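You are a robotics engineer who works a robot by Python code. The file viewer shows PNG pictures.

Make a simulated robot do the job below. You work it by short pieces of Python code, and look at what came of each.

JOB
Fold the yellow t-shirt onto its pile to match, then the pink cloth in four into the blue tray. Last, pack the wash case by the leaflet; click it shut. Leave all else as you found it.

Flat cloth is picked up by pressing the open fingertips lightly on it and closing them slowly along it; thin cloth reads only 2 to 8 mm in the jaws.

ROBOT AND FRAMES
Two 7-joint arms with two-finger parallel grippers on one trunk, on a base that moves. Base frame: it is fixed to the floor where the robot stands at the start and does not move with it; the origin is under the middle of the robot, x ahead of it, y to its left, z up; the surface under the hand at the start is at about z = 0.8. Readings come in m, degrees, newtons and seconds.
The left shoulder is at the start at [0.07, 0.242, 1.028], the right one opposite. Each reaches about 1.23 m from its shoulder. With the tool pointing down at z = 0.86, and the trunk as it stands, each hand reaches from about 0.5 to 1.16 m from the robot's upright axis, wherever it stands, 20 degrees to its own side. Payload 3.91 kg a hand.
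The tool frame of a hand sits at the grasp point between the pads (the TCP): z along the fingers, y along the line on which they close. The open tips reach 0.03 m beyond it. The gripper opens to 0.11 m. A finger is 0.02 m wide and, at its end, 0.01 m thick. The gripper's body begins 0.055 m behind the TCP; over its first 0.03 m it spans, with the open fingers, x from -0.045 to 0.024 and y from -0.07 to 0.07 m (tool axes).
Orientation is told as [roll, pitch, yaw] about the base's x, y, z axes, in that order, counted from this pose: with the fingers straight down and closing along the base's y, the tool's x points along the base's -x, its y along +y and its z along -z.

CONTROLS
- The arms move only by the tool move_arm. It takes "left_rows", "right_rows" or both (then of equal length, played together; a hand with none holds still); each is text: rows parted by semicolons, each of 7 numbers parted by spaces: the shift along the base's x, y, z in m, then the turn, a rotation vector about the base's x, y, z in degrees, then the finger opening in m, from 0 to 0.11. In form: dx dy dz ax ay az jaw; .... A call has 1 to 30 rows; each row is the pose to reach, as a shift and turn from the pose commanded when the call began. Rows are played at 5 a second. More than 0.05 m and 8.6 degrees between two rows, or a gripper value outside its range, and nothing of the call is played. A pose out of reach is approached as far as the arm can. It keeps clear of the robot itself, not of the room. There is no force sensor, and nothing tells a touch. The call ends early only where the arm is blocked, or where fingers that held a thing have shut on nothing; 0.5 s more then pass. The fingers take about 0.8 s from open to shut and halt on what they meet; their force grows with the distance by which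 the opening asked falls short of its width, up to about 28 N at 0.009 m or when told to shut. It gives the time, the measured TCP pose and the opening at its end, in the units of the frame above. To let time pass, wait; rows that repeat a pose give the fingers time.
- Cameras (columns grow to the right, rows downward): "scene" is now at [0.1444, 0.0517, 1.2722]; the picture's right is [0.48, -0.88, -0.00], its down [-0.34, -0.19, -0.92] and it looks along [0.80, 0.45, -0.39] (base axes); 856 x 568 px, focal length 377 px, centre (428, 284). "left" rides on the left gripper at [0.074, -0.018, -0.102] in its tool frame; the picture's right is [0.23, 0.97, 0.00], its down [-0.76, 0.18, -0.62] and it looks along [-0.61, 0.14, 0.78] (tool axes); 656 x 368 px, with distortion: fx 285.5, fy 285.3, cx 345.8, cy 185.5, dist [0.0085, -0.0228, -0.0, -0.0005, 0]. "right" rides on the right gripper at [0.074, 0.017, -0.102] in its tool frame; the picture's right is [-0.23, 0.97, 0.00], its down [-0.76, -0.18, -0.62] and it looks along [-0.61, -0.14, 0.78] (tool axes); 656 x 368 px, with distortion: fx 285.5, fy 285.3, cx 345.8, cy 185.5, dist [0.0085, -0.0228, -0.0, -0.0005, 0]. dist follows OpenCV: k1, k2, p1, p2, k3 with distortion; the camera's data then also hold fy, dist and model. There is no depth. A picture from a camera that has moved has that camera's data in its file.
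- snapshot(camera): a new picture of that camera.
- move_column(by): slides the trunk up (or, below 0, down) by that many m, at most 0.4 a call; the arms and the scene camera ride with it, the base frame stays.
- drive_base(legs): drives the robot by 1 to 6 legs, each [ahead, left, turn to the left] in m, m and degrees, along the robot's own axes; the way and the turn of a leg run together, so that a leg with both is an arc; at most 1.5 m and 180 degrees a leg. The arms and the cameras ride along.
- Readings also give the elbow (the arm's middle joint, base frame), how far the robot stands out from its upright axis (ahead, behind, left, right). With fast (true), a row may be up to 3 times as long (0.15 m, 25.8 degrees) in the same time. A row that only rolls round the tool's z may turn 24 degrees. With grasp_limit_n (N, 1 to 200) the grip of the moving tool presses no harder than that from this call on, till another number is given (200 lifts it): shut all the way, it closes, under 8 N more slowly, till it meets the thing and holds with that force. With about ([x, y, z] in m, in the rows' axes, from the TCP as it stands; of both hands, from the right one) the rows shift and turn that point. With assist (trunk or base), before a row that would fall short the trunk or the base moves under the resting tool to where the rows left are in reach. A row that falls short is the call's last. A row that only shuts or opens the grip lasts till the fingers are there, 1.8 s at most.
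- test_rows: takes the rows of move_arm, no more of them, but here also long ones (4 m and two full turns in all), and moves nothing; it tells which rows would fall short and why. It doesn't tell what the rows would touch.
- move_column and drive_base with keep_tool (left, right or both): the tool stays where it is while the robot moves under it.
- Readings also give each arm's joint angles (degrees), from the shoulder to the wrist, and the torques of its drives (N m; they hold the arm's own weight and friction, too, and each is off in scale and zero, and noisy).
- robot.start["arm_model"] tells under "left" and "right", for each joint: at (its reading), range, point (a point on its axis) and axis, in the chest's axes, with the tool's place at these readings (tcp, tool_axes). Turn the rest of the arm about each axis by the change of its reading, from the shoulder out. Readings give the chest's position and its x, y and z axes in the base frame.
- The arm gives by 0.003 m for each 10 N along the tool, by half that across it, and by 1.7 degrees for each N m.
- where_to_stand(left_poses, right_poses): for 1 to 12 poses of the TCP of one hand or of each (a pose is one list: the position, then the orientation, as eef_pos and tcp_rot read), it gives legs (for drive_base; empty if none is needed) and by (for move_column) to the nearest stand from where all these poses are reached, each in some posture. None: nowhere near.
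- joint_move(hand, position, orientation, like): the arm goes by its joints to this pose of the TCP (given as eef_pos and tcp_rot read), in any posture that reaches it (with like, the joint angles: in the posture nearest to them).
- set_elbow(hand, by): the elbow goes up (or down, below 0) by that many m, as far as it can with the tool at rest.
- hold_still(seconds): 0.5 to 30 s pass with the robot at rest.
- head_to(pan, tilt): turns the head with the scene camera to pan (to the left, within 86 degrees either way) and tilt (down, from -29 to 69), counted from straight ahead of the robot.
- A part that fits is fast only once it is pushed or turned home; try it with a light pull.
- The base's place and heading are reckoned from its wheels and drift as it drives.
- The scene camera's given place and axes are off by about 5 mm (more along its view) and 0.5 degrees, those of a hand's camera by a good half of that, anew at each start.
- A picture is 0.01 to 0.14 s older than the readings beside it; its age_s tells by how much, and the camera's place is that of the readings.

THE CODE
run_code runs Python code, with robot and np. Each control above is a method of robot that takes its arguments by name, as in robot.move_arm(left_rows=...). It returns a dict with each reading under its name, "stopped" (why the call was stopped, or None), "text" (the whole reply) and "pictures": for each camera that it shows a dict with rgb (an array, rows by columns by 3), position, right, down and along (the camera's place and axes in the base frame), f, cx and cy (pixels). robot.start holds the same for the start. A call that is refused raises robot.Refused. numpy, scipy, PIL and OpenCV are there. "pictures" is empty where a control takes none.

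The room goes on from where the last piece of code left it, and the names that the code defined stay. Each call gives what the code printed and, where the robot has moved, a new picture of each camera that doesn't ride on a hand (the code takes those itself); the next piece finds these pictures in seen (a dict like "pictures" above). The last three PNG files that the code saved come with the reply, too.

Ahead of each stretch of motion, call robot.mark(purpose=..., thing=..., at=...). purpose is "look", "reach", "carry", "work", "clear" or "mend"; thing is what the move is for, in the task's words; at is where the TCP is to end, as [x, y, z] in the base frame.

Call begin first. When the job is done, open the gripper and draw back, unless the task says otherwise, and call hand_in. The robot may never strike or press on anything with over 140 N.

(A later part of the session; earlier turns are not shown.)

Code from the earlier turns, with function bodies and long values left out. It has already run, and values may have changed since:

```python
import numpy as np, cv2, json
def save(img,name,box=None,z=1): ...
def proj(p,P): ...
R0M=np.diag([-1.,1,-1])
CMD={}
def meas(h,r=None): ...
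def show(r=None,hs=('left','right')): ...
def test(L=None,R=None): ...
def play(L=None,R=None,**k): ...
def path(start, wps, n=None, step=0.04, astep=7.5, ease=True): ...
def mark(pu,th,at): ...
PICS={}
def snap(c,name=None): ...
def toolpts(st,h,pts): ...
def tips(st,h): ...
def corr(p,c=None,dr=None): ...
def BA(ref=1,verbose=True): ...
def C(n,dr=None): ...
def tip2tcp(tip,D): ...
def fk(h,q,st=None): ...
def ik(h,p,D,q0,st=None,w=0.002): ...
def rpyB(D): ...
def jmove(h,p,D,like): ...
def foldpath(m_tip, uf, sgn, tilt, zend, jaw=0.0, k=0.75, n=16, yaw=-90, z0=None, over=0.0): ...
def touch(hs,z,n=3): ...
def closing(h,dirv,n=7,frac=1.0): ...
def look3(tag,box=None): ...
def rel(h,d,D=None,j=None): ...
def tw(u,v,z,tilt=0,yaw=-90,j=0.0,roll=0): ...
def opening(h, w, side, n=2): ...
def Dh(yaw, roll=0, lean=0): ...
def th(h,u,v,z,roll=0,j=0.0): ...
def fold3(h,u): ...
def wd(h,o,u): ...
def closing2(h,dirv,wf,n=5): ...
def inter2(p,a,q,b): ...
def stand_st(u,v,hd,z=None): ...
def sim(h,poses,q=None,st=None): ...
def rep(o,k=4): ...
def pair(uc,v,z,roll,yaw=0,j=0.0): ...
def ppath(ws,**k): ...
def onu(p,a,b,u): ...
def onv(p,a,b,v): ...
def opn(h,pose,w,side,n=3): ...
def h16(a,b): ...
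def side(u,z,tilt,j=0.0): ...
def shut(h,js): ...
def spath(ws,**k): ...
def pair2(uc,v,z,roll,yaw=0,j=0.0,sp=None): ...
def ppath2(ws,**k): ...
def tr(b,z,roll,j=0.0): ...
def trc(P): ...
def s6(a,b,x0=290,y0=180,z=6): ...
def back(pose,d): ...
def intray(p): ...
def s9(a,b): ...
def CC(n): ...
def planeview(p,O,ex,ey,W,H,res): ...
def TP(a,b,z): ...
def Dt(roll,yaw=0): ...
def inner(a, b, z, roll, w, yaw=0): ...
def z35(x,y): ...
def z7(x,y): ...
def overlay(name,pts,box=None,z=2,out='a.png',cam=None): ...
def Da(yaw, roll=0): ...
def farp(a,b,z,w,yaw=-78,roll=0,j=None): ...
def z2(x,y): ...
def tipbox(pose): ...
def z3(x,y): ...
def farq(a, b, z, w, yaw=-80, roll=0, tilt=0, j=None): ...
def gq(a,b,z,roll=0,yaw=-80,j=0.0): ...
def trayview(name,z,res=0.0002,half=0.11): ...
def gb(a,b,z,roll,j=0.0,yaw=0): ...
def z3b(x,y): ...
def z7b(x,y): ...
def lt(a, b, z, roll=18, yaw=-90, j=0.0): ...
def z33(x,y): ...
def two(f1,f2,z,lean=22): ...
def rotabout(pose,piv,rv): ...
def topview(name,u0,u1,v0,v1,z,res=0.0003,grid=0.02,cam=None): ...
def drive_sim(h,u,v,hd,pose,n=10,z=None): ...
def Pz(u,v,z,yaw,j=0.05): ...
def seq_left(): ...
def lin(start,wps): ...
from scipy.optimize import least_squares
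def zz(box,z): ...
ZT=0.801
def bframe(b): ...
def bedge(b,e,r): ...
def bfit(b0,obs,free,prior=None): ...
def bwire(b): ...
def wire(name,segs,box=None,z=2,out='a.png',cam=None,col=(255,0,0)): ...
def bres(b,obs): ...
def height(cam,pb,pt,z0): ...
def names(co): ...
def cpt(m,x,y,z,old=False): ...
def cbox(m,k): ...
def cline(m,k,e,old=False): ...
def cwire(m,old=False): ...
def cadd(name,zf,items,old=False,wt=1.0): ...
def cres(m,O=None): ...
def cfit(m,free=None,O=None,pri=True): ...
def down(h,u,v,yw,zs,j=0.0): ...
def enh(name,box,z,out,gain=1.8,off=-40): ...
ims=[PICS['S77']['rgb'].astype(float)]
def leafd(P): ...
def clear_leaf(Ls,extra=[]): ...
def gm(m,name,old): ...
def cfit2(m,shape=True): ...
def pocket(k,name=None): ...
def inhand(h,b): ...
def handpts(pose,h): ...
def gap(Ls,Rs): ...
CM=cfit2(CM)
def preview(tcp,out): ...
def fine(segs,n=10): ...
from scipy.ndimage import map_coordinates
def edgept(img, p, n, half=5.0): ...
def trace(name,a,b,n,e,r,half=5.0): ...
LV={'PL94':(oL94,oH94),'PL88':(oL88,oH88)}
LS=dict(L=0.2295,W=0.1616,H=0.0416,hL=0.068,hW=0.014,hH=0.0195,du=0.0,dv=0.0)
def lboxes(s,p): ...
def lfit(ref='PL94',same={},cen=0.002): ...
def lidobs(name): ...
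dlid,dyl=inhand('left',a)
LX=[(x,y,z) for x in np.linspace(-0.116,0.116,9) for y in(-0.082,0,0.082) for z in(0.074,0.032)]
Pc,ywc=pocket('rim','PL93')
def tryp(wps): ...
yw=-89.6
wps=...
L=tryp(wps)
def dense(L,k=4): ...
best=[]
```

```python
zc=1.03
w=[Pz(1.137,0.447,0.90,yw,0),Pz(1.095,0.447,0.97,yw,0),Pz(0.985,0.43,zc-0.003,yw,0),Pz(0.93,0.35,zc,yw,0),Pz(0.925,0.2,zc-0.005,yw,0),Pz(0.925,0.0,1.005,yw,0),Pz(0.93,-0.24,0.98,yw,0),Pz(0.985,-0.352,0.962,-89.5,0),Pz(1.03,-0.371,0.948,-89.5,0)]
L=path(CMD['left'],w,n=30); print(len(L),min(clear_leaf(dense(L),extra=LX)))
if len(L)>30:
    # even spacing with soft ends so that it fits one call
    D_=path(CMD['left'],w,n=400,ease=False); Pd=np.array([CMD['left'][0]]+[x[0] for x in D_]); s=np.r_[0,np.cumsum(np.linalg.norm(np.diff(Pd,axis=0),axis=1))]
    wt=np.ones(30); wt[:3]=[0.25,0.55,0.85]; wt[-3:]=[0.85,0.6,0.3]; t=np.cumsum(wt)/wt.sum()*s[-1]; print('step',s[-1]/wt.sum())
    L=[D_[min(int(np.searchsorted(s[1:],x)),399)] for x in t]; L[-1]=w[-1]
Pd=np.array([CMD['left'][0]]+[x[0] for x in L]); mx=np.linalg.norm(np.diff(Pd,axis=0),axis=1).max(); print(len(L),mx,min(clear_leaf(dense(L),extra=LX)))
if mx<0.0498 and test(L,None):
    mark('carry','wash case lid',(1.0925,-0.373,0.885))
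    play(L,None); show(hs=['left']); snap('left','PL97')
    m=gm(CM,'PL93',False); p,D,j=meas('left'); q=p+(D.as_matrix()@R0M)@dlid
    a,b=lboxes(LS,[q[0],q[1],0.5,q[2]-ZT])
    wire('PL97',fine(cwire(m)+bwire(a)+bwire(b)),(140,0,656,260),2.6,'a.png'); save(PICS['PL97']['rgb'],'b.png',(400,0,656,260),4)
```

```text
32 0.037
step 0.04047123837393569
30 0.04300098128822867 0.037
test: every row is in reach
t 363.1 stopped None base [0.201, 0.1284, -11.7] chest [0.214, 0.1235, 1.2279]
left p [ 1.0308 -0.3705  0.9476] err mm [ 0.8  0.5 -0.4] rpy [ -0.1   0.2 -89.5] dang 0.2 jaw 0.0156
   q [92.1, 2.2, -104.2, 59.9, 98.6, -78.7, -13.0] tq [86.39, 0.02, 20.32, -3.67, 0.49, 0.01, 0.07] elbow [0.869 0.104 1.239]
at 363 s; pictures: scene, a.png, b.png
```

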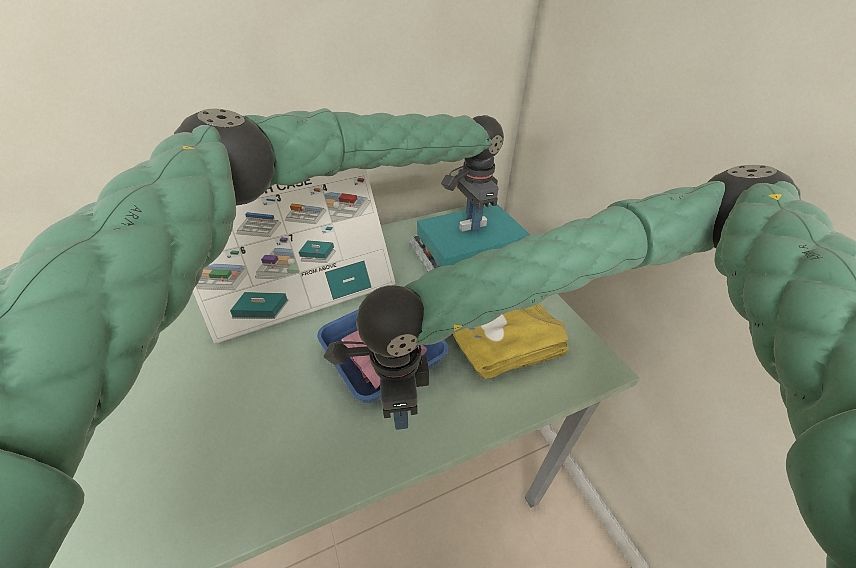

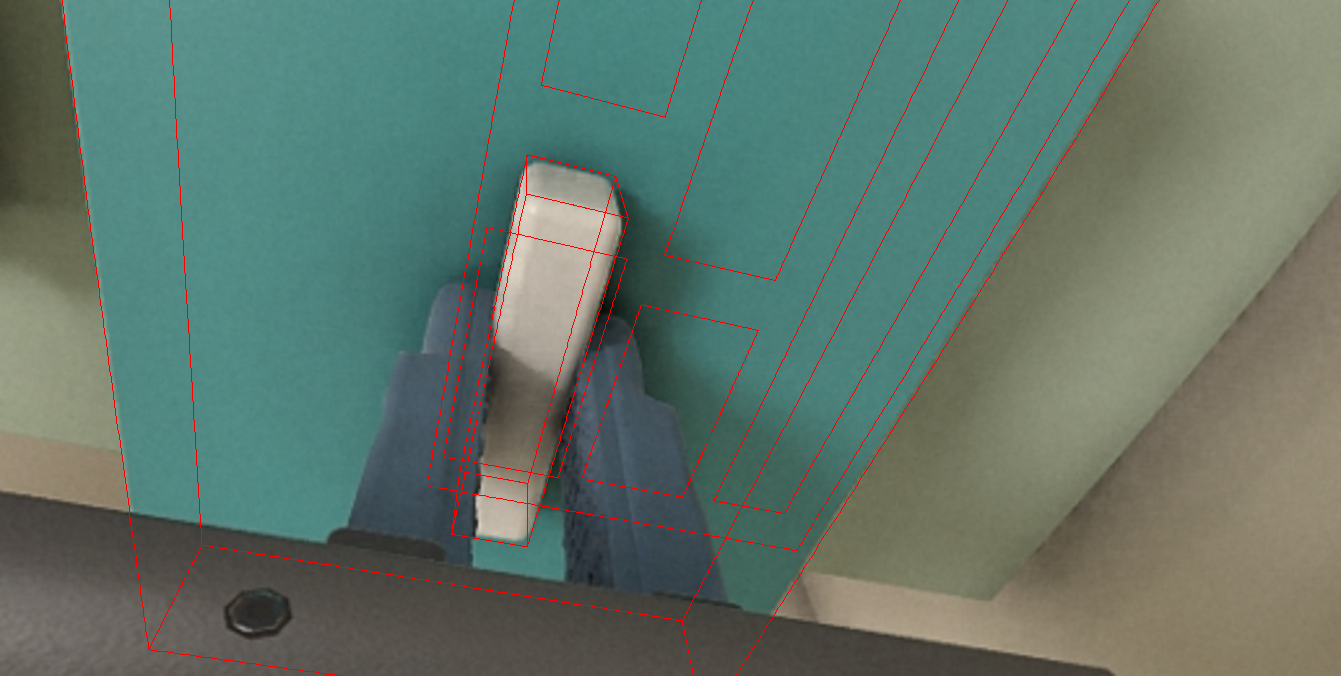

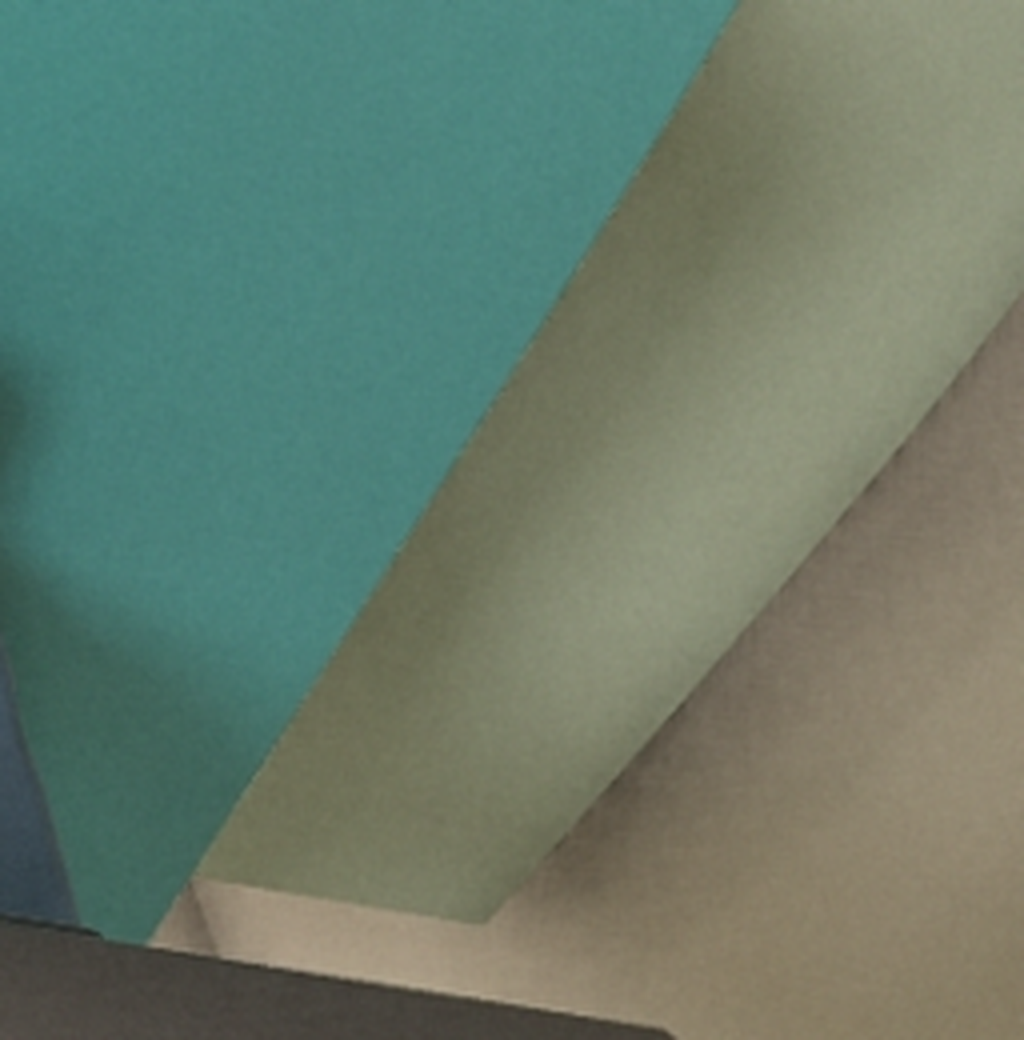

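```python
o97=lidobs('PL97')
print(np.round([np.array(a[1])-np.array(b[1]) for a,b in zip(o97[0]+o97[1],LV['PL96'][0]+LV['PL96'][1])],1).tolist())
u,v,yw=1.0921,-0.3736,-89.5
L=path(CMD['left'],[Pz(1.075,-0.3735,0.936,yw,0),Pz(u,v,0.922,yw,0),Pz(u,v,0.914,yw,0)],n=5)+[Pz(u,v,0.909,yw,0),Pz(u,v,0.906,yw,0)]
print(np.round([x[0] for x in L],4))
play(L,None); show(hs=['left']); look3(98)
save(PICS['S98']['rgb'],'a.png',(390,160,560,290),7)
```

```text
[[-0.5, 0.1], [-0.4, 0.1], [-0.9, 0.1], [-0.2, 0.0], [-0.3, 0.0], [-0.2, 0.0], [-0.2, -0.1], [-0.2, -0.1], [-0.1, -0.1], [-0.1, -0.1], [0.0, 0.0], [-0.0, -0.0], [0.1, 0.0], [-0.0, -0.0], [0.1, 0.0], [-0.0, -0.0], [0.2, 0.0], [0.1, 0.0], [0.0, -0.1], [0.0, -0.0], [-0.0, 0.0], [0.0, -0.1], [0.0, -0.1]]
[[ 1.0413 -0.3719  0.9471]
 [ 1.0582 -0.3729  0.9429]
 [ 1.0771 -0.3735  0.935 ]
 [ 1.0917 -0.3736  0.9241]
 [ 1.0921 -0.3736  0.914 ]
 [ 1.0921 -0.3736  0.909 ]
 [ 1.0921 -0.3736  0.906 ]]
t 364.8 stopped None base [0.2009, 0.1284, -11.7] chest [0.2142, 0.1232, 1.2273]
left p [ 1.0924 -0.3732  0.906 ] err mm [ 0.3  0.4 -0. ] rpy [  0.    0.1 -89.6] dang 0.1 jaw 0.0156
   q [88.2, -2.0, -104.5, 45.5, 98.5, -78.0, -22.8] tq [91.48, -1.78, 16.46, -4.59, 0.07, -0.13, -0.28] elbow [0.853 0.068 1.202]
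Traceback (most recent call last):
  File "code185", line 6, in <module>
    play(L,None); show(hs=['left']); look3(98)
                                     ~~~~~^^^^
  File "code22", line 7, in look3
    snap('left','PL'+tag); snap('right','PR'+tag); snap('scene','S'+tag)
                ~~~~^~~~
TypeError: can only concatenate str (not "int") to str
at 365 s; pictures: scene
```

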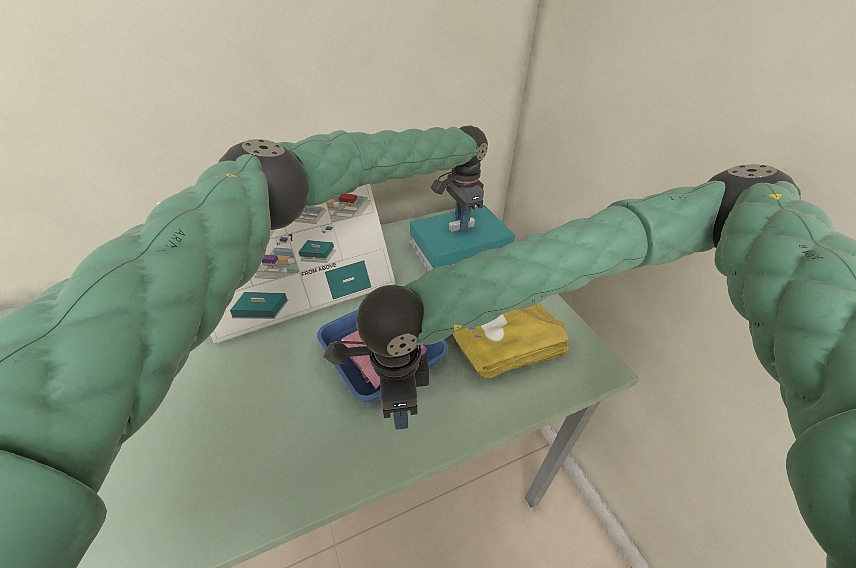

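```python
snap('left','PL98'); snap('scene','S98'); snap('right','PR98')
m=gm(CM,'PL93',False); p,D,j=meas('left'); q=p+(D.as_matrix()@R0M)@dlid; print('lid',q,'case',Pc)
save(PICS['S98']['rgb'],'a.png',(390,190,540,290),8)
save(PICS['PL98']['rgb'],'b.png',None,1.5)
save(PICS['PR98']['rgb'],'c.png',None,1.5)
```

```text
lid [ 1.09151675 -0.3727654   0.83208289] case [ 1.09177849 -0.37250487  0.82649586]
at 365 s; pictures: a.png, b.png, c.png
```

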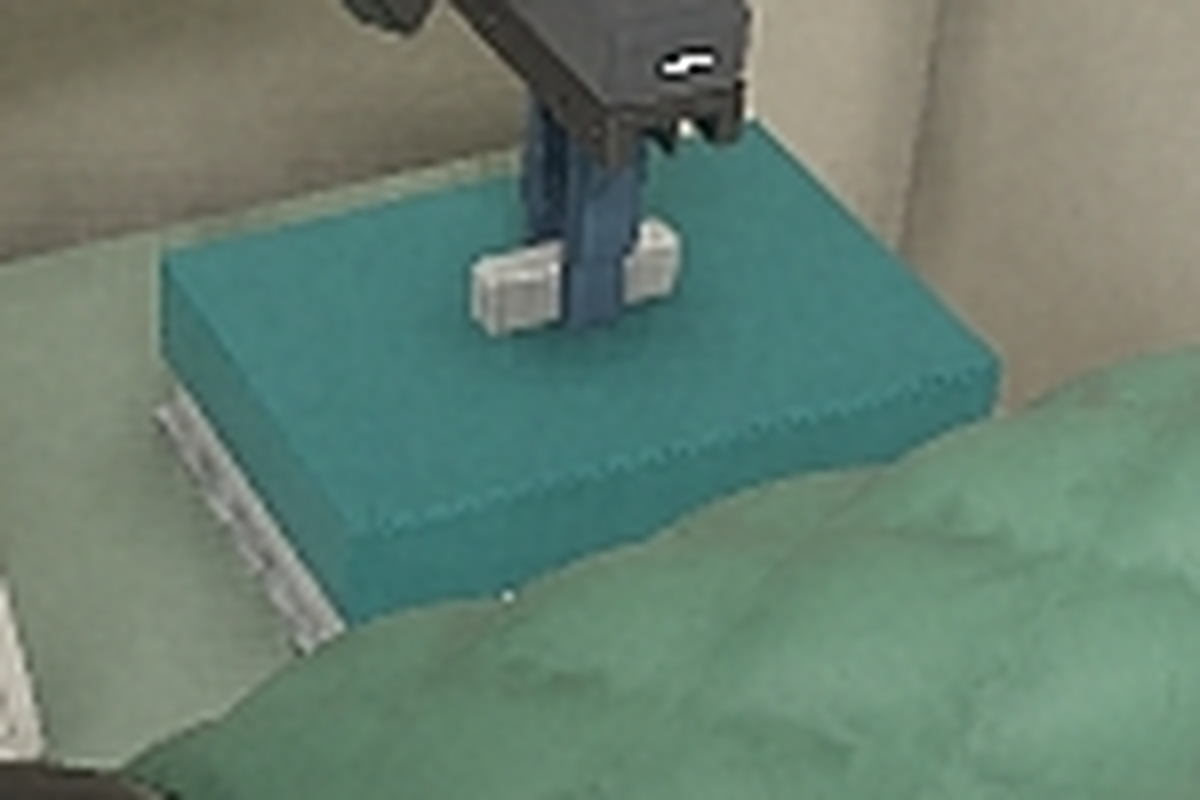

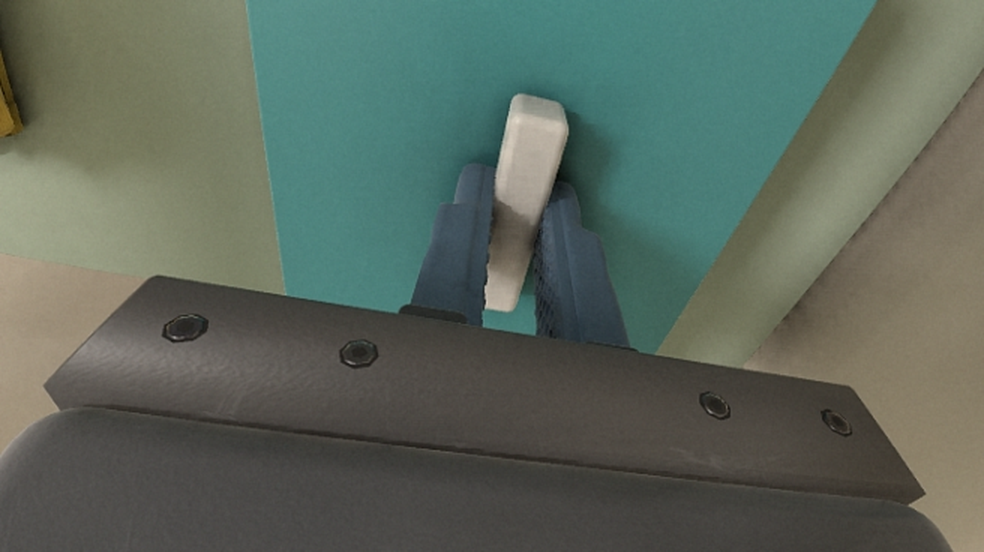

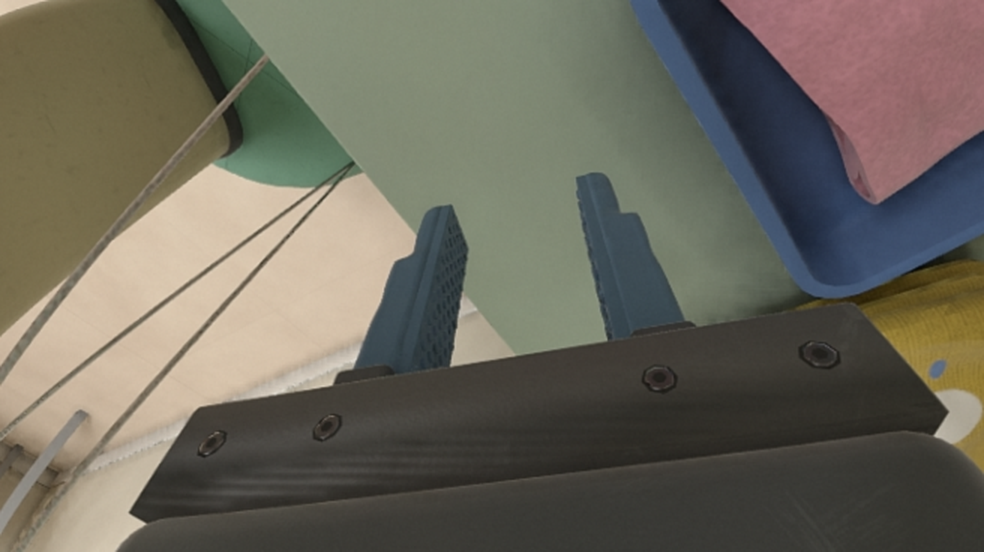

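```python
u,v,yw=1.0923,-0.3735,-89.45
play(down('left',u,v,yw,[0.902,0.899,0.8965]),None); show(hs=['left'])
snap('left','PL99'); o=lidobs('PL99')
print(np.round([np.array(a[1])-np.array(b[1]) for a,b in zip(o[0]+o[1],o97[0]+o97[1])],1).tolist())
```

```text
t 365.9 stopped None base [0.201, 0.1284, -11.7] chest [0.2141, 0.1232, 1.2273]
left p [ 1.0928 -0.3728  0.8962] err mm [ 0.5  0.7 -0.3] rpy [  0.1   0.1 -89.6] dang 0.2 jaw 0.0156
   q [87.5, -2.1, -104.5, 45.1, 98.0, -77.7, -23.0] tq [89.04, -0.6, 15.91, -2.9, 0.15, -0.03, 0.02] elbow [0.852 0.068 1.196]
[[0.8, -0.1], [0.5, -0.1], [0.9, -0.1], [-0.0, 0.0], [-0.0, 0.0], [0.0, -0.0], [0.1, 0.1], [0.1, 0.1], [0.0, 0.0], [-0.0, -0.0], [-0.1, -0.1], [-0.1, -0.1], [-0.0, -0.0], [-0.0, -0.0], [0.0, 0.0], [-0.0, -0.0], [0.1, 0.0], [-0.0, -0.0], [0.0, -0.0], [0.0, -0.1], [-0.0, 0.1], [-0.0, 0.0], [0.0, -0.0]]
at 366 s; pictures: scene
```

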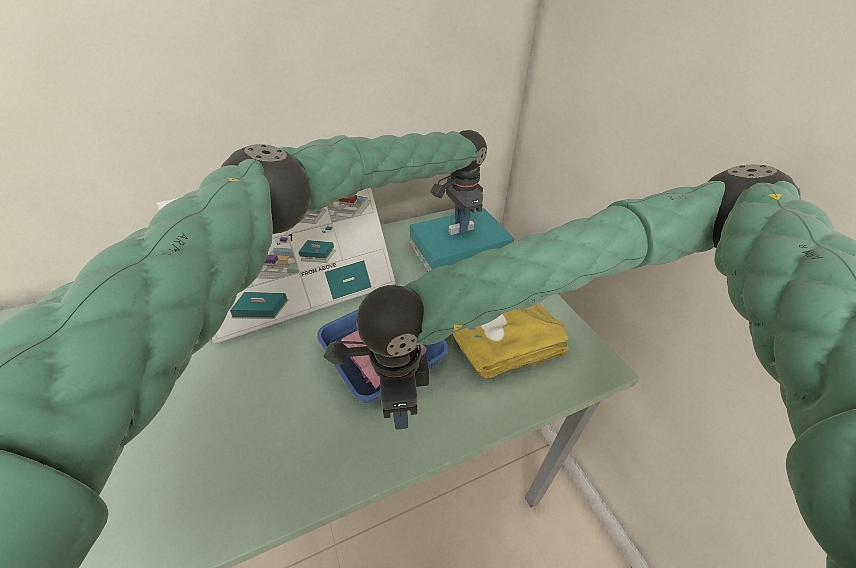

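```python
mark('work','wash case lid',(1.0925,-0.373,0.884))
play(down('left',u,v,yw,[0.892,0.888,0.885,0.883]),None); show(hs=['left'])
snap('left','PL100'); o=lidobs('PL100')
print(np.round([np.array(a[1])-np.array(b[1]) for a,b in zip(o[0]+o[1],o97[0]+o97[1])],1).tolist())
snap('scene','S100'); save(PICS['S100']['rgb'],'a.png',(390,190,540,290),8)
```

```text
t 366.9 stopped None base [0.201, 0.1284, -11.7] chest [0.2133, 0.1234, 1.2275]
left p [ 1.0929 -0.3729  0.886 ] err mm [0.6 0.6 3. ] rpy [  0.1  -0.  -89.6] dang 0.2 jaw 0.0156
   q [86.7, -2.4, -104.3, 44.3, 97.4, -77.2, -23.3] tq [79.38, -1.5, 12.15, -2.37, 0.35, -0.17, 0.15] elbow [0.851 0.065 1.188]
[[0.1, -0.0], [0.0, -0.0], [0.1, -0.0], [-0.4, 0.1], [-0.5, 0.1], [-0.2, 0.0], [-0.2, -0.2], [-0.3, -0.2], [-0.2, -0.1], [-0.4, -0.3], [-0.3, -0.2], [-0.3, -0.2], [-0.1, -0.0], [-0.2, -0.0], [-0.0, -0.0], [0.2, 0.0], [0.1, 0.0], [0.2, 0.0], [-0.0, 0.0], [0.0, -0.0], [0.0, -0.0], [-0.0, 0.0], [0.0, -0.0]]
at 367 s; pictures: scene, a.png
```

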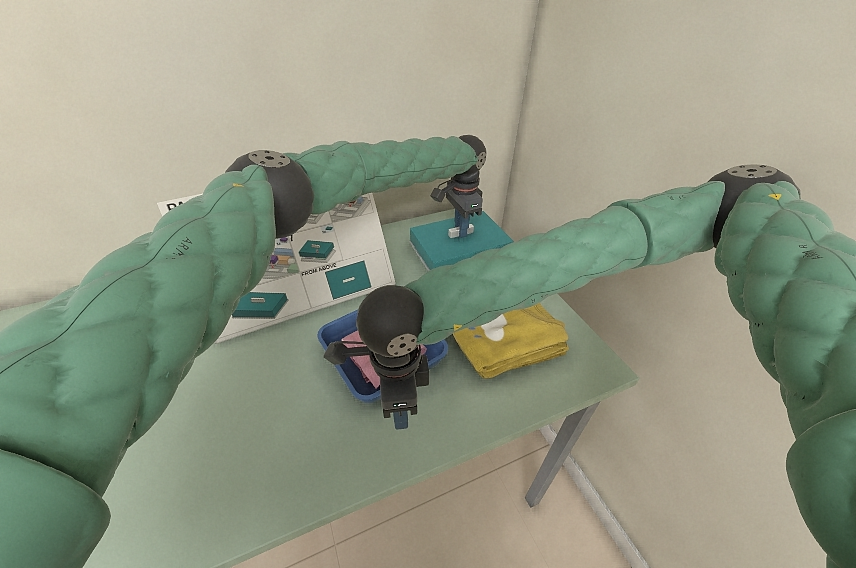

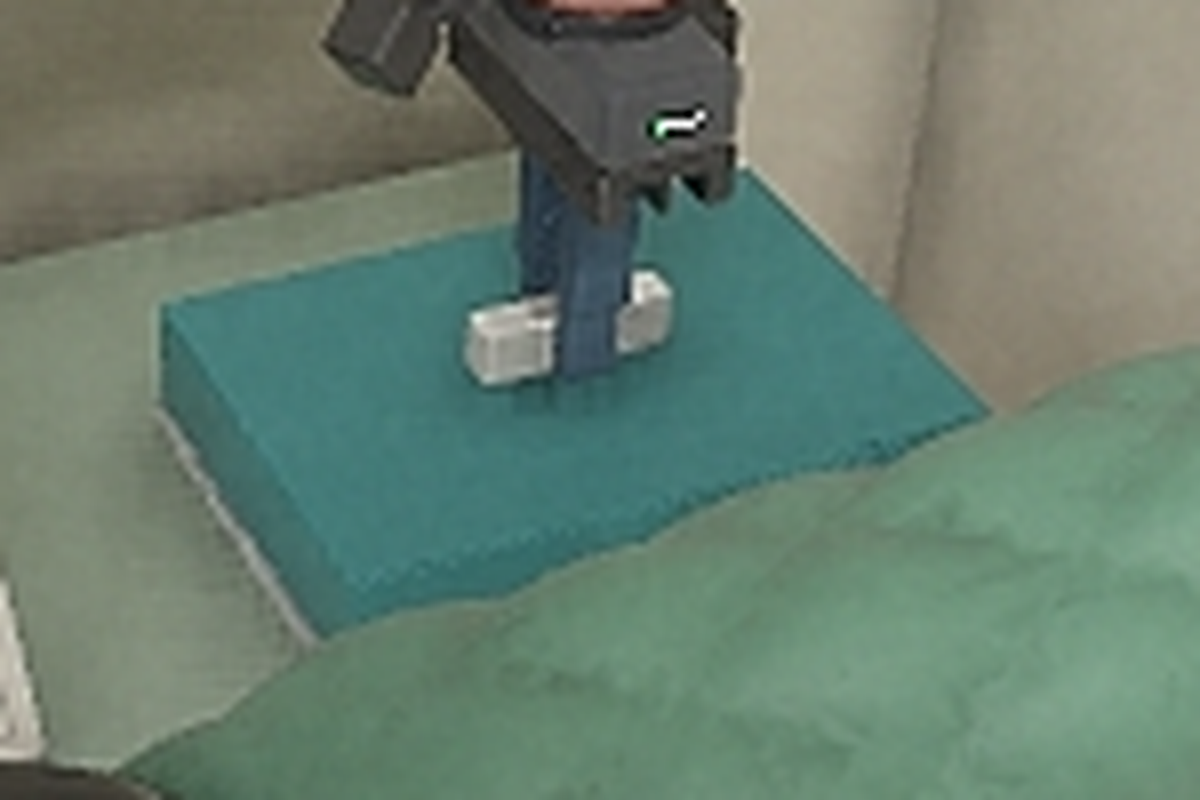

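```python
play(down('left',u,v,yw,[0.880,0.8775]),None); show(hs=['left'])
snap('left','PL101'); o=lidobs('PL101')
print(np.round([np.array(a[1])-np.array(b[1]) for a,b in zip(o[0]+o[1],o97[0]+o97[1])],1).tolist())
snap('scene','S101'); save(PICS['S101']['rgb'],'a.png',(390,190,540,290),8)
```

```text
t 367.4 stopped None base [0.2009, 0.1284, -11.7] chest [0.2117, 0.1241, 1.2277]
left p [ 1.093  -0.3729  0.8859] err mm [0.7 0.6 8.4] rpy [  0.1  -0.  -89.6] dang 0.2 jaw 0.0156
   q [86.5, -2.7, -104.2, 43.6, 97.4, -77.4, -23.7] tq [65.08, -2.6, 10.17, -1.39, 0.5, 0.29, 0.01] elbow [0.849 0.063 1.186]
[[0.1, -0.0], [0.0, -0.0], [0.5, -0.1], [-0.5, 0.1], [-0.5, 0.1], [-0.2, 0.0], [-0.3, -0.2], [-0.2, -0.1], [-0.2, -0.1], [-0.3, -0.2], [-0.3, -0.2], [-0.4, -0.3], [-0.1, -0.0], [-0.2, -0.0], [-0.0, -0.0], [0.1, 0.0], [0.2, 0.0], [0.0, 0.0], [-0.0, 0.0], [0.0, -0.1], [-0.0, 0.0], [-0.0, 0.0], [0.0, -0.0]]
at 367 s; pictures: scene, a.png
```

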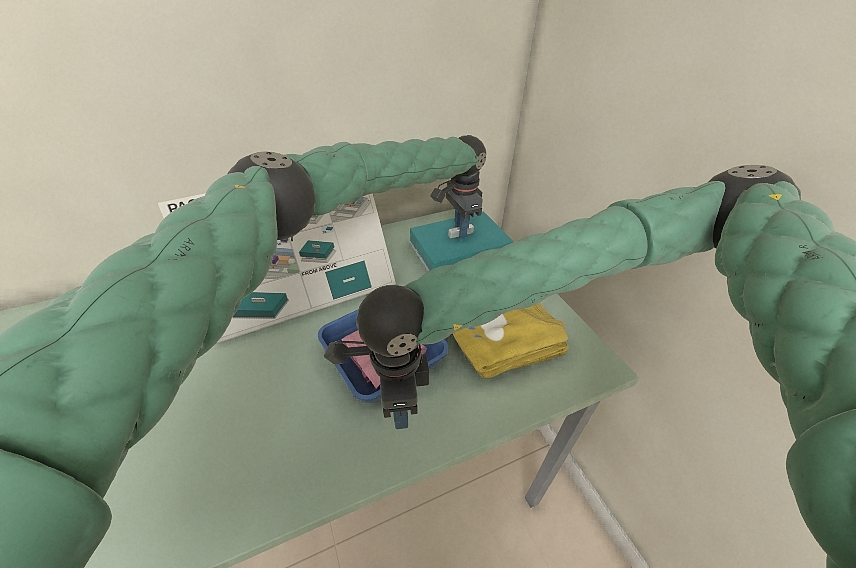

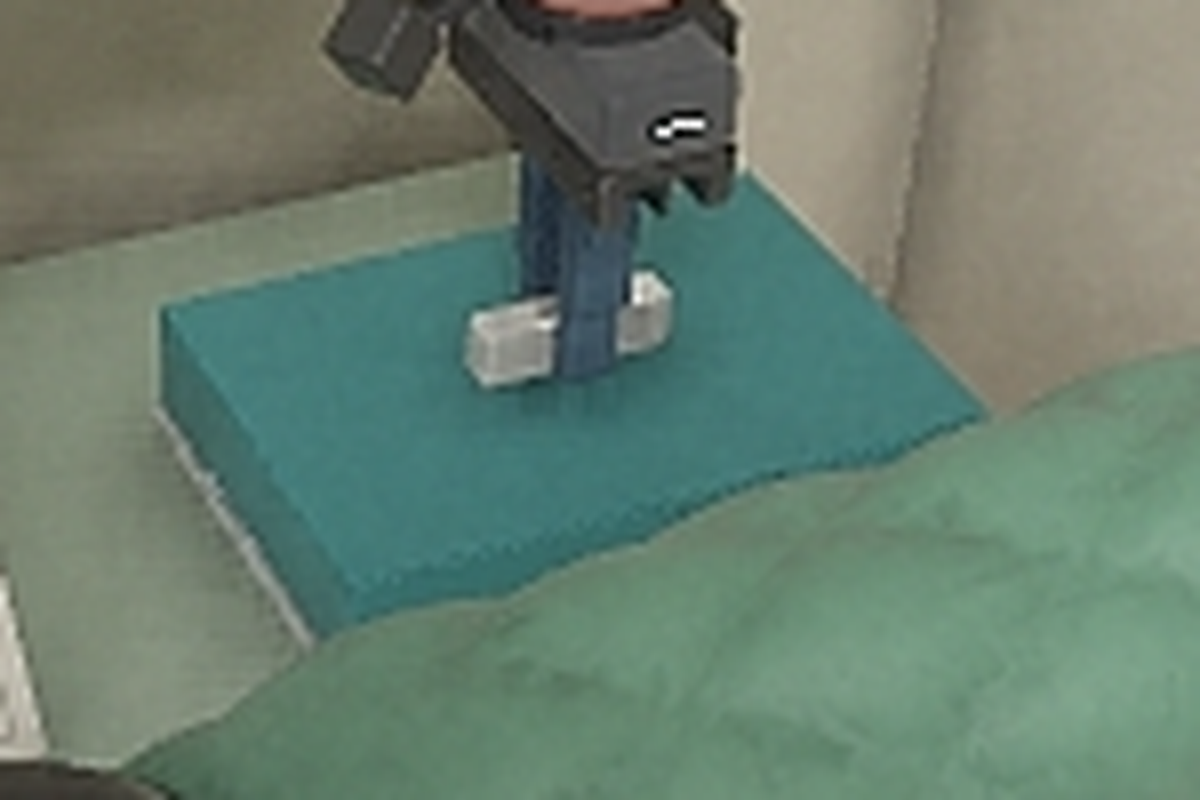

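```python
play(down('left',u,v,yw,[0.875,0.873]),None); show(hs=['left'])
snap('left','PL102'); o=lidobs('PL102')
print(np.round([np.array(a[1])-np.array(b[1]) for a,b in zip(o[0]+o[1],o97[0]+o97[1])],1).tolist())
snap('scene','S102'); save(PICS['S102']['rgb'],'a.png',(390,190,540,290),8)
```

```text
t 368.0 stopped None base [0.2009, 0.1284, -11.7] chest [0.2104, 0.1246, 1.2277]
left p [ 1.0931 -0.3731  0.8858] err mm [ 0.8  0.4 12.8] rpy [  0.1  -0.  -89.6] dang 0.2 jaw 0.0156
   q [86.3, -2.9, -104.1, 43.0, 97.3, -77.4, -24.0] tq [53.03, -1.34, 4.57, -1.27, 0.06, 0.45, -0.22] elbow [0.848 0.061 1.185]
[[0.0, -0.0], [-0.0, 0.0], [0.2, -0.0], [-0.5, 0.1], [-0.4, 0.0], [-0.1, 0.0], [-0.2, -0.1], [-0.2, -0.1], [-0.2, -0.2], [-0.5, -0.3], [-0.3, -0.2], [-0.4, -0.3], [-0.1, -0.0], [-0.2, -0.0], [-0.0, -0.0], [0.2, 0.1], [0.2, 0.0], [0.0, 0.0], [-0.0, 0.0], [0.0, -0.0], [-0.0, 0.1], [-0.0, 0.0], [0.0, -0.1]]
at 368 s; pictures: scene, a.png
```

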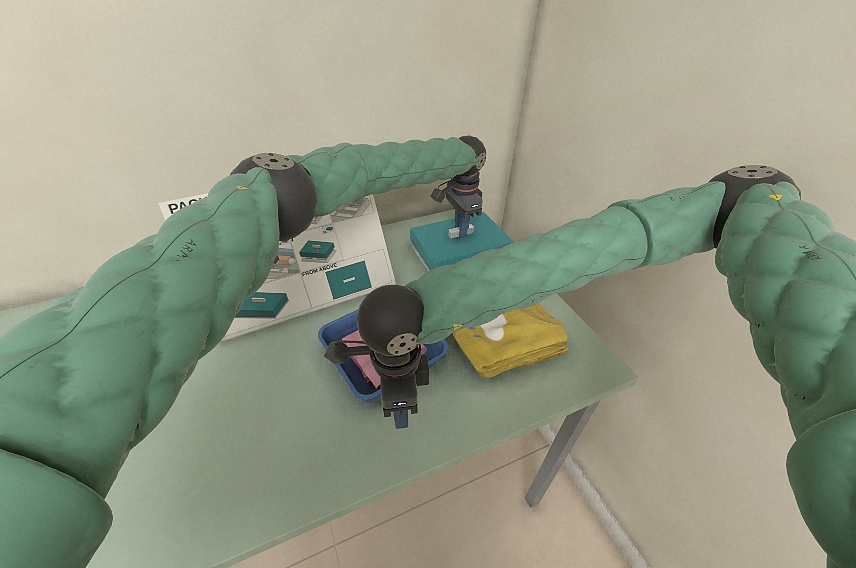

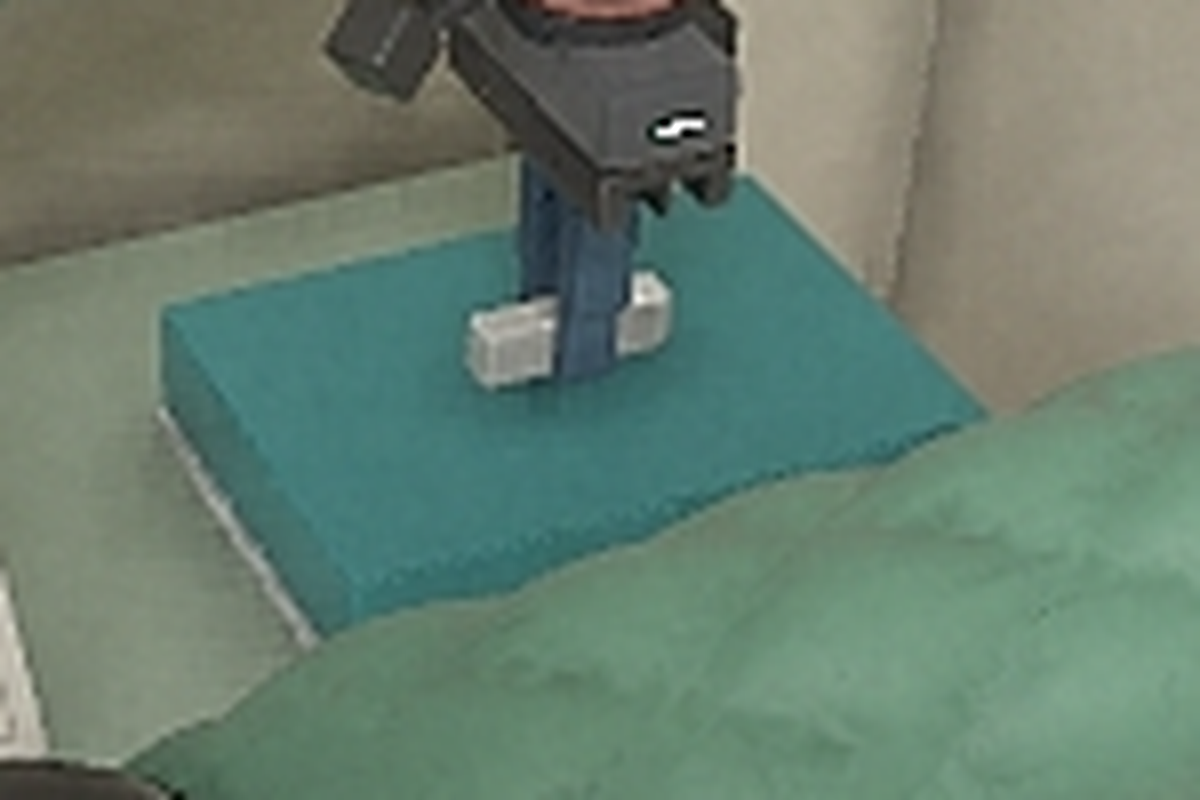

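```python
play(down('left',u,v,yw,[0.8705,0.869]),None); show(hs=['left'])
snap('left','PL103'); o=lidobs('PL103')
print(np.round([np.array(a[1])-np.array(b[1]) for a,b in zip(o[0]+o[1],o97[0]+o97[1])],1).tolist())
snap('scene','S103'); save(PICS['S103']['rgb'],'a.png',(390,190,540,290),8)
```

```text
t 368.7 stopped None base [0.2009, 0.1284, -11.7] chest [0.2097, 0.1249, 1.2275]
left p [ 1.0933 -0.3733  0.8826] err mm [ 1.   0.2 13.6] rpy [  0.    0.  -89.6] dang 0.1 jaw 0.0156
   q [86.0, -3.1, -104.0, 42.5, 97.2, -77.4, -24.3] tq [49.3, -1.34, 3.15, -2.61, -0.3, 0.68, -0.09] elbow [0.847 0.059 1.182]
[[-2.5, 0.3], [-2.5, 0.3], [-1.8, 0.2], [-2.6, 0.4], [-2.0, 0.3], [-1.9, 0.3], [2.7, 1.7], [2.6, 1.6], [2.1, 1.3], [1.9, 1.2], [1.8, 1.1], [1.2, 0.8], [0.2, 0.0], [0.2, 0.0], [0.8, 0.2], [1.1, 0.3], [1.0, 0.3], [0.9, 0.2], [-0.3, 1.1], [-0.3, 1.1], [-0.3, 1.2], [-0.3, 2.6], [-0.3, 2.7]]
at 369 s; pictures: scene, a.png
```

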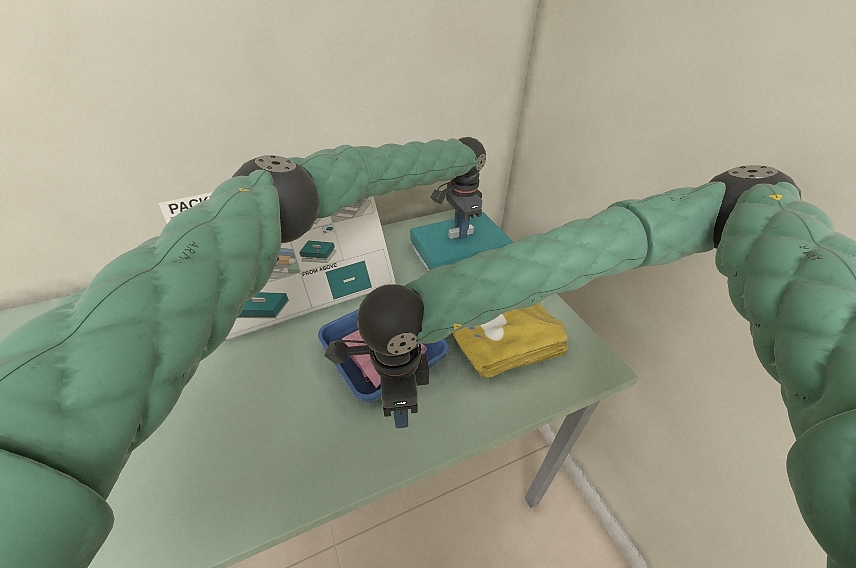

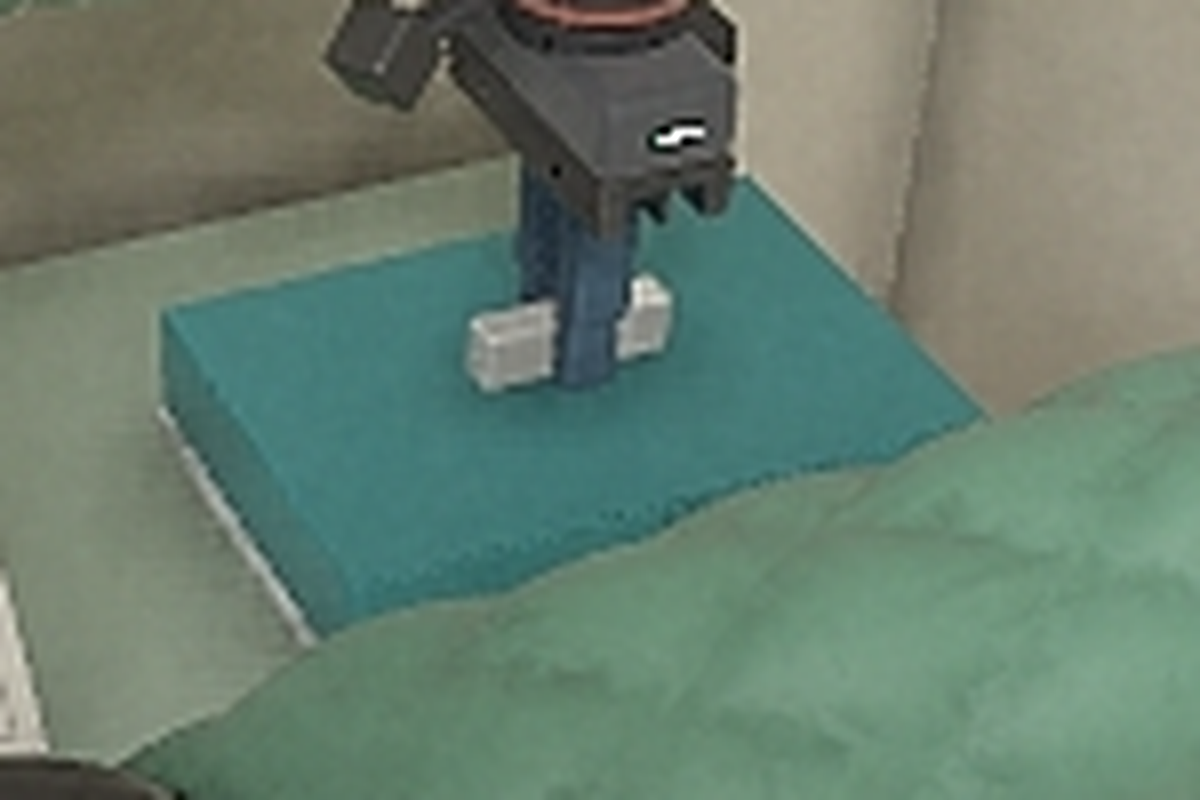

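```python
def lidpose(name):
    oL,oH=lidobs(name)
    def f(x):
        a,b=lboxes(LS,x); return np.r_[bres(a,oL),bres(b,oH)]
    c=np.array(C(name)['position'])
    s=least_squares(f,[c[0]+0.018,c[1]-0.074,0.5,c[2]-0.102-0.074-ZT],x_scale=[0.002,0.002,1,0.002])
    return s.x,s.fun.std(),c[2]
for n in('PL96','PL98','PL99','PL100','PL101','PL102','PL103'):
    x,sd,cz=lidpose(n); print(n,x.round(4),round(sd,2),'cam z',round(cz,4),'rel',round(cz-x[3]-ZT,4))
```

```text
PL96 [1.1369e+00 4.4750e-01 5.3000e-01 2.0000e-04] 0.24 cam z 0.9769 rel 0.1757
PL98 [ 1.0915 -0.3729  0.4705  0.0311] 0.26 cam z 1.0078 rel 0.1757
PL99 [ 1.0918 -0.3723  0.4619  0.0213] 0.25 cam z 0.998 rel 0.1757
PL100 [ 1.0919 -0.3725  0.5073  0.0111] 0.21 cam z 0.9876 rel 0.1755
PL101 [ 1.0919 -0.3726  0.4676  0.0109] 0.23 cam z 0.9875 rel 0.1756
PL102 [ 1.0921 -0.3727  0.472   0.0109] 0.25 cam z 0.9874 rel 0.1755
PL103 [ 1.0922 -0.3729  0.5233  0.0099] 0.24 cam z 0.9843 rel 0.1734
at 369 s; pictures: none, as the robot has not moved
```

```python
play(down('left',u+0.0003,v,yw,[0.876,0.883,0.887,0.890,0.892]),None); show(hs=['left'])
snap('left','PL104'); snap('scene','S104'); print(lidpose('PL104'))
from PIL import Image
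ims=[np.array(Image.fromarray(PICS[n]['rgb'][215:280,400:450]).resize((450,585),Image.BICUBIC)) for n in('S99','S103','S104')]
Image.fromarray(np.hstack(ims)).save('a.png')
```

```text
t 370.0 stopped None base [0.201, 0.1284, -11.7] chest [0.2145, 0.1231, 1.2261]
left p [ 1.0934 -0.3724  0.89  ] err mm [ 0.8  1.1 -2. ] rpy [  0.1   0.2 -89.5] dang 0.2 jaw 0.0156
   q [87.5, -2.2, -105.2, 44.9, 98.5, -77.2, -23.1] tq [95.52, -2.38, 18.36, -2.53, 0.7, -0.17, 0.15] elbow [0.852 0.067 1.194]
(array([ 1.09261902, -0.37198532,  0.4817524 ,  0.01731885]), np.float64(0.2950020084588744), np.float64(0.9918896557170995))
Traceback (most recent call last):
  File "code193", line 4, in <module>
    ims=[np.array(Image.fromarray(PICS[n]['rgb'][215:280,400:450]).resize((450,585),Image.BICUBIC)) for n in('S99','S103','S104')]
                                  ~~~~^^^
KeyError: 'S99'
at 370 s; pictures: scene
```

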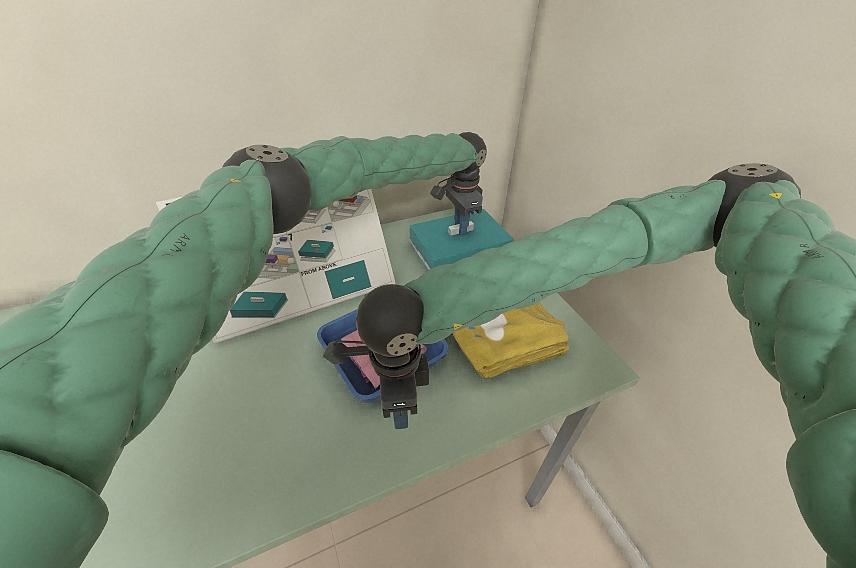

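```python
ims=[np.array(Image.fromarray(PICS[n]['rgb'][215:280,400:450]).resize((450,585),Image.BICUBIC)) for n in('S98','S103','S104')]
Image.fromarray(np.hstack(ims)).save('a.png')
# project the base plate's left bottom edge (on the table) into each picture for comparison
for n in('S98','S103','S104'):
    print(n,[np.round(proj(C(n),np.array(p)),1) for p in [(1.173,-0.2555,0.801),(1.03,-0.257,0.801)]])
    im=PICS[n]['rgb'].astype(float)
    for x in (416,420,424):
        col=im[236:272,x]; s=(col[:,1]-col[:,0])
        print(x,' '.join('%3d'%t for t in s))
```

```text
S98 [array([409.7, 242.6]), array([429.6, 273. ])]
416  43  42  42  41  37  34  28  19  11   6   3   2   3   4   5   5   6   8  10  10  10  10  10  12  12  13  10  10  11  12  11  12  13  12  12  12
420  53  52  49  46  45  43  43  42  43  42  39  34  27  20  13   7   4   3   2   1   3   5   5   6   8  10  12  12  11  10  11  12  13  11  11  11
424  54  54  54  56  55  54  53  51  48  45  45  44  44  44  42  41  38  34  28  20  13   8   4   2   1   3   4   5   6   6   8  11  11  11  13  11
S103 [array([409.9, 243.1]), array([429.8, 273.3])]
416  55  53  49  43  41  38  35  36  34  33  33  30  28  22  14   8   4   6   8   8  10  10  11  12  13  12  12  10  11  15  13  12  11  13  12  12
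420  56  56  56  55  56  56  56  51  46  44  41  40  38  39  40  40  38  37  30  24  17  11   8   6   8  10  11  11  11  10  11  12  12  12  13  13
424  55  55  55  57  56  54  53  55  56  55  57  58  56  54  51  47  45  43  41  39  41  39  37  35  30  22  17  10   7   6   7  11  13  11  11  13
S104 [array([409.6, 242.2]), array([429.6, 272.6])]
416  49  44  43  42  39  37  38  37  36  34  28  21  14   9   8   7   6   8   9  10  12  12  10  11  12  11  12  13  14  11  11  13  14  12  13  12
420  55  57  55  54  55  54  50  46  44  44  42  40  39  39  39  36  29  24  17  12   7   5   8  10  11   9  10  11  11  11  10  11  10  10  11  11
424  54  54  55  54  56  55  54  53  56  56  54  52  50  46  44  44  42  44  43  40  41  36  29  23  16   9   6   7   9   9   8  10  12  12  13  12
at 370 s; pictures: a.png
```

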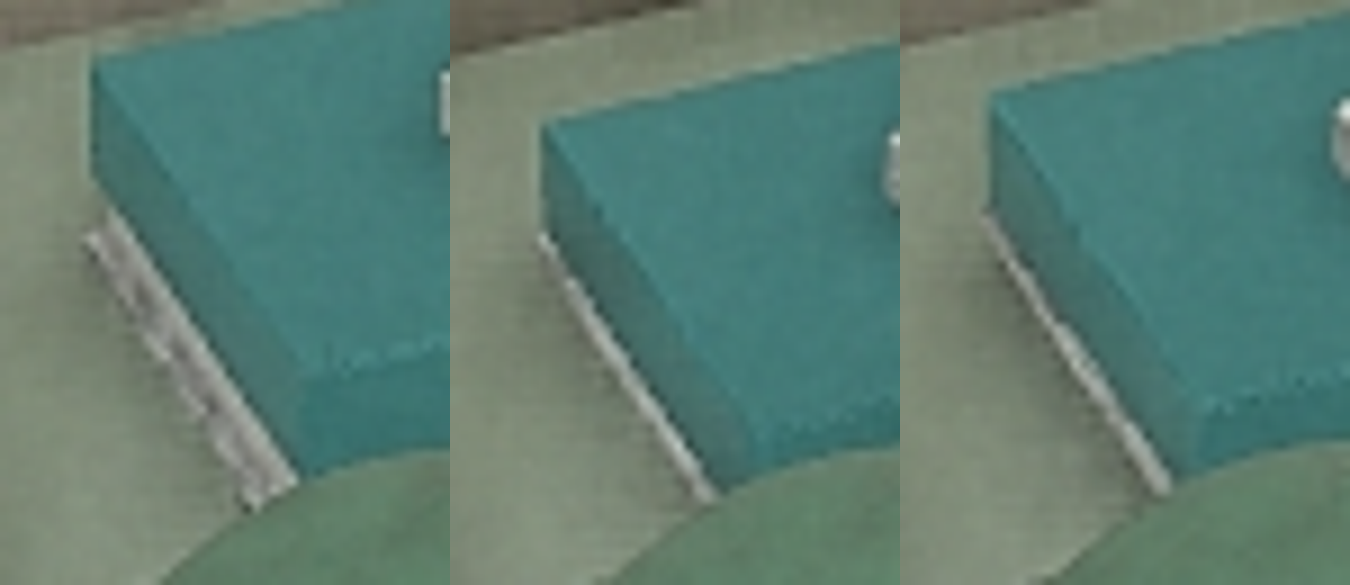

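```python
def prof(n):
    cam=C(n); im=PICS[n]['rgb'].astype(float); zs=np.arange(0.785,0.875,0.001); out=[]
    for z in zs:
        P=[proj(cam,np.array([uu,-0.2568-(uu-1.092)*-0.009,z])) for uu in np.linspace(1.07,1.16,40)]; P=np.array(P)
        out.append([map_coordinates(im[...,c],[P[:,1],P[:,0]],order=3).mean() for c in range(3)])
    return zs,np.array(out)
import matplotlib
ok=True
try:
    matplotlib.use('Agg'); import matplotlib.pyplot as plt
    fig,ax=plt.subplots(figsize=(11,6))
    for n in('S98','S100','S102','S103','S104'):
        zs,o=prof(n); ax.plot(zs,o[:,0]/o[:5,0].mean(),label=n)
    ax.legend(); ax.grid(); fig.savefig('a.png')
except Exception as e: print(e)
```

```text
Traceback (most recent call last):
  File "code195", line 7, in <module>
    import matplotlib
ModuleNotFoundError: No module named 'matplotlib'
at 370 s; pictures: none, as the robot has not moved
```

```python
import cv2
img=np.full((600,1100,3),255,np.uint8); cols={'S98':(0,0,0),'S100':(0,160,0),'S102':(0,160,200),'S103':(0,0,255),'S104':(255,0,0)}
for n,c in cols.items():
    zs,o=prof(n); r=o[:,0]/o[:5,0].mean()
    pts=np.c_[(zs-0.785)/0.09*1080+10,590-(r-0.4)*600].astype(np.int32); cv2.polylines(img,[pts],False,c,2)
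    k=np.argmax(r[:60]); lo=r[:k].min(); hi=r[k]; ten=r[k+8:k+30].min()
    i=[i for i in range(k) if r[i]<(lo+hi)/2<=r[i+1]]; j=[i for i in range(k,len(r)-1) if r[i]>=(ten+hi)/2>r[i+1]]
    f=lambda i,t: zs[i]+0.001*(t-r[i])/(r[i+1]-r[i])
    print(n,'stripe from',round(f(i[0],(lo+hi)/2),4),'to',round(f(j[0],(ten+hi)/2),4),'peak',zs[k].round(3))
for z in np.arange(0.79,0.875,0.01): x=int((z-0.785)/0.09*1080+10); cv2.line(img,(x,0),(x,600),(200,200,200),1); cv2.putText(img,'%.2f'%z,(x-15,15),0,0.4,(0,0,0))
Image.fromarray(img).save('a.png')
```

```text
S98 stripe from 0.8018 to 0.8316 peak 0.826
S100 stripe from 0.7978 to 0.8092 peak 0.802
S102 stripe from 0.7979 to 0.8099 peak 0.803
S103 stripe from 0.7989 to 0.8098 peak 0.804
S104 stripe from 0.8026 to 0.8133 peak 0.807
at 370 s; pictures: a.png
```

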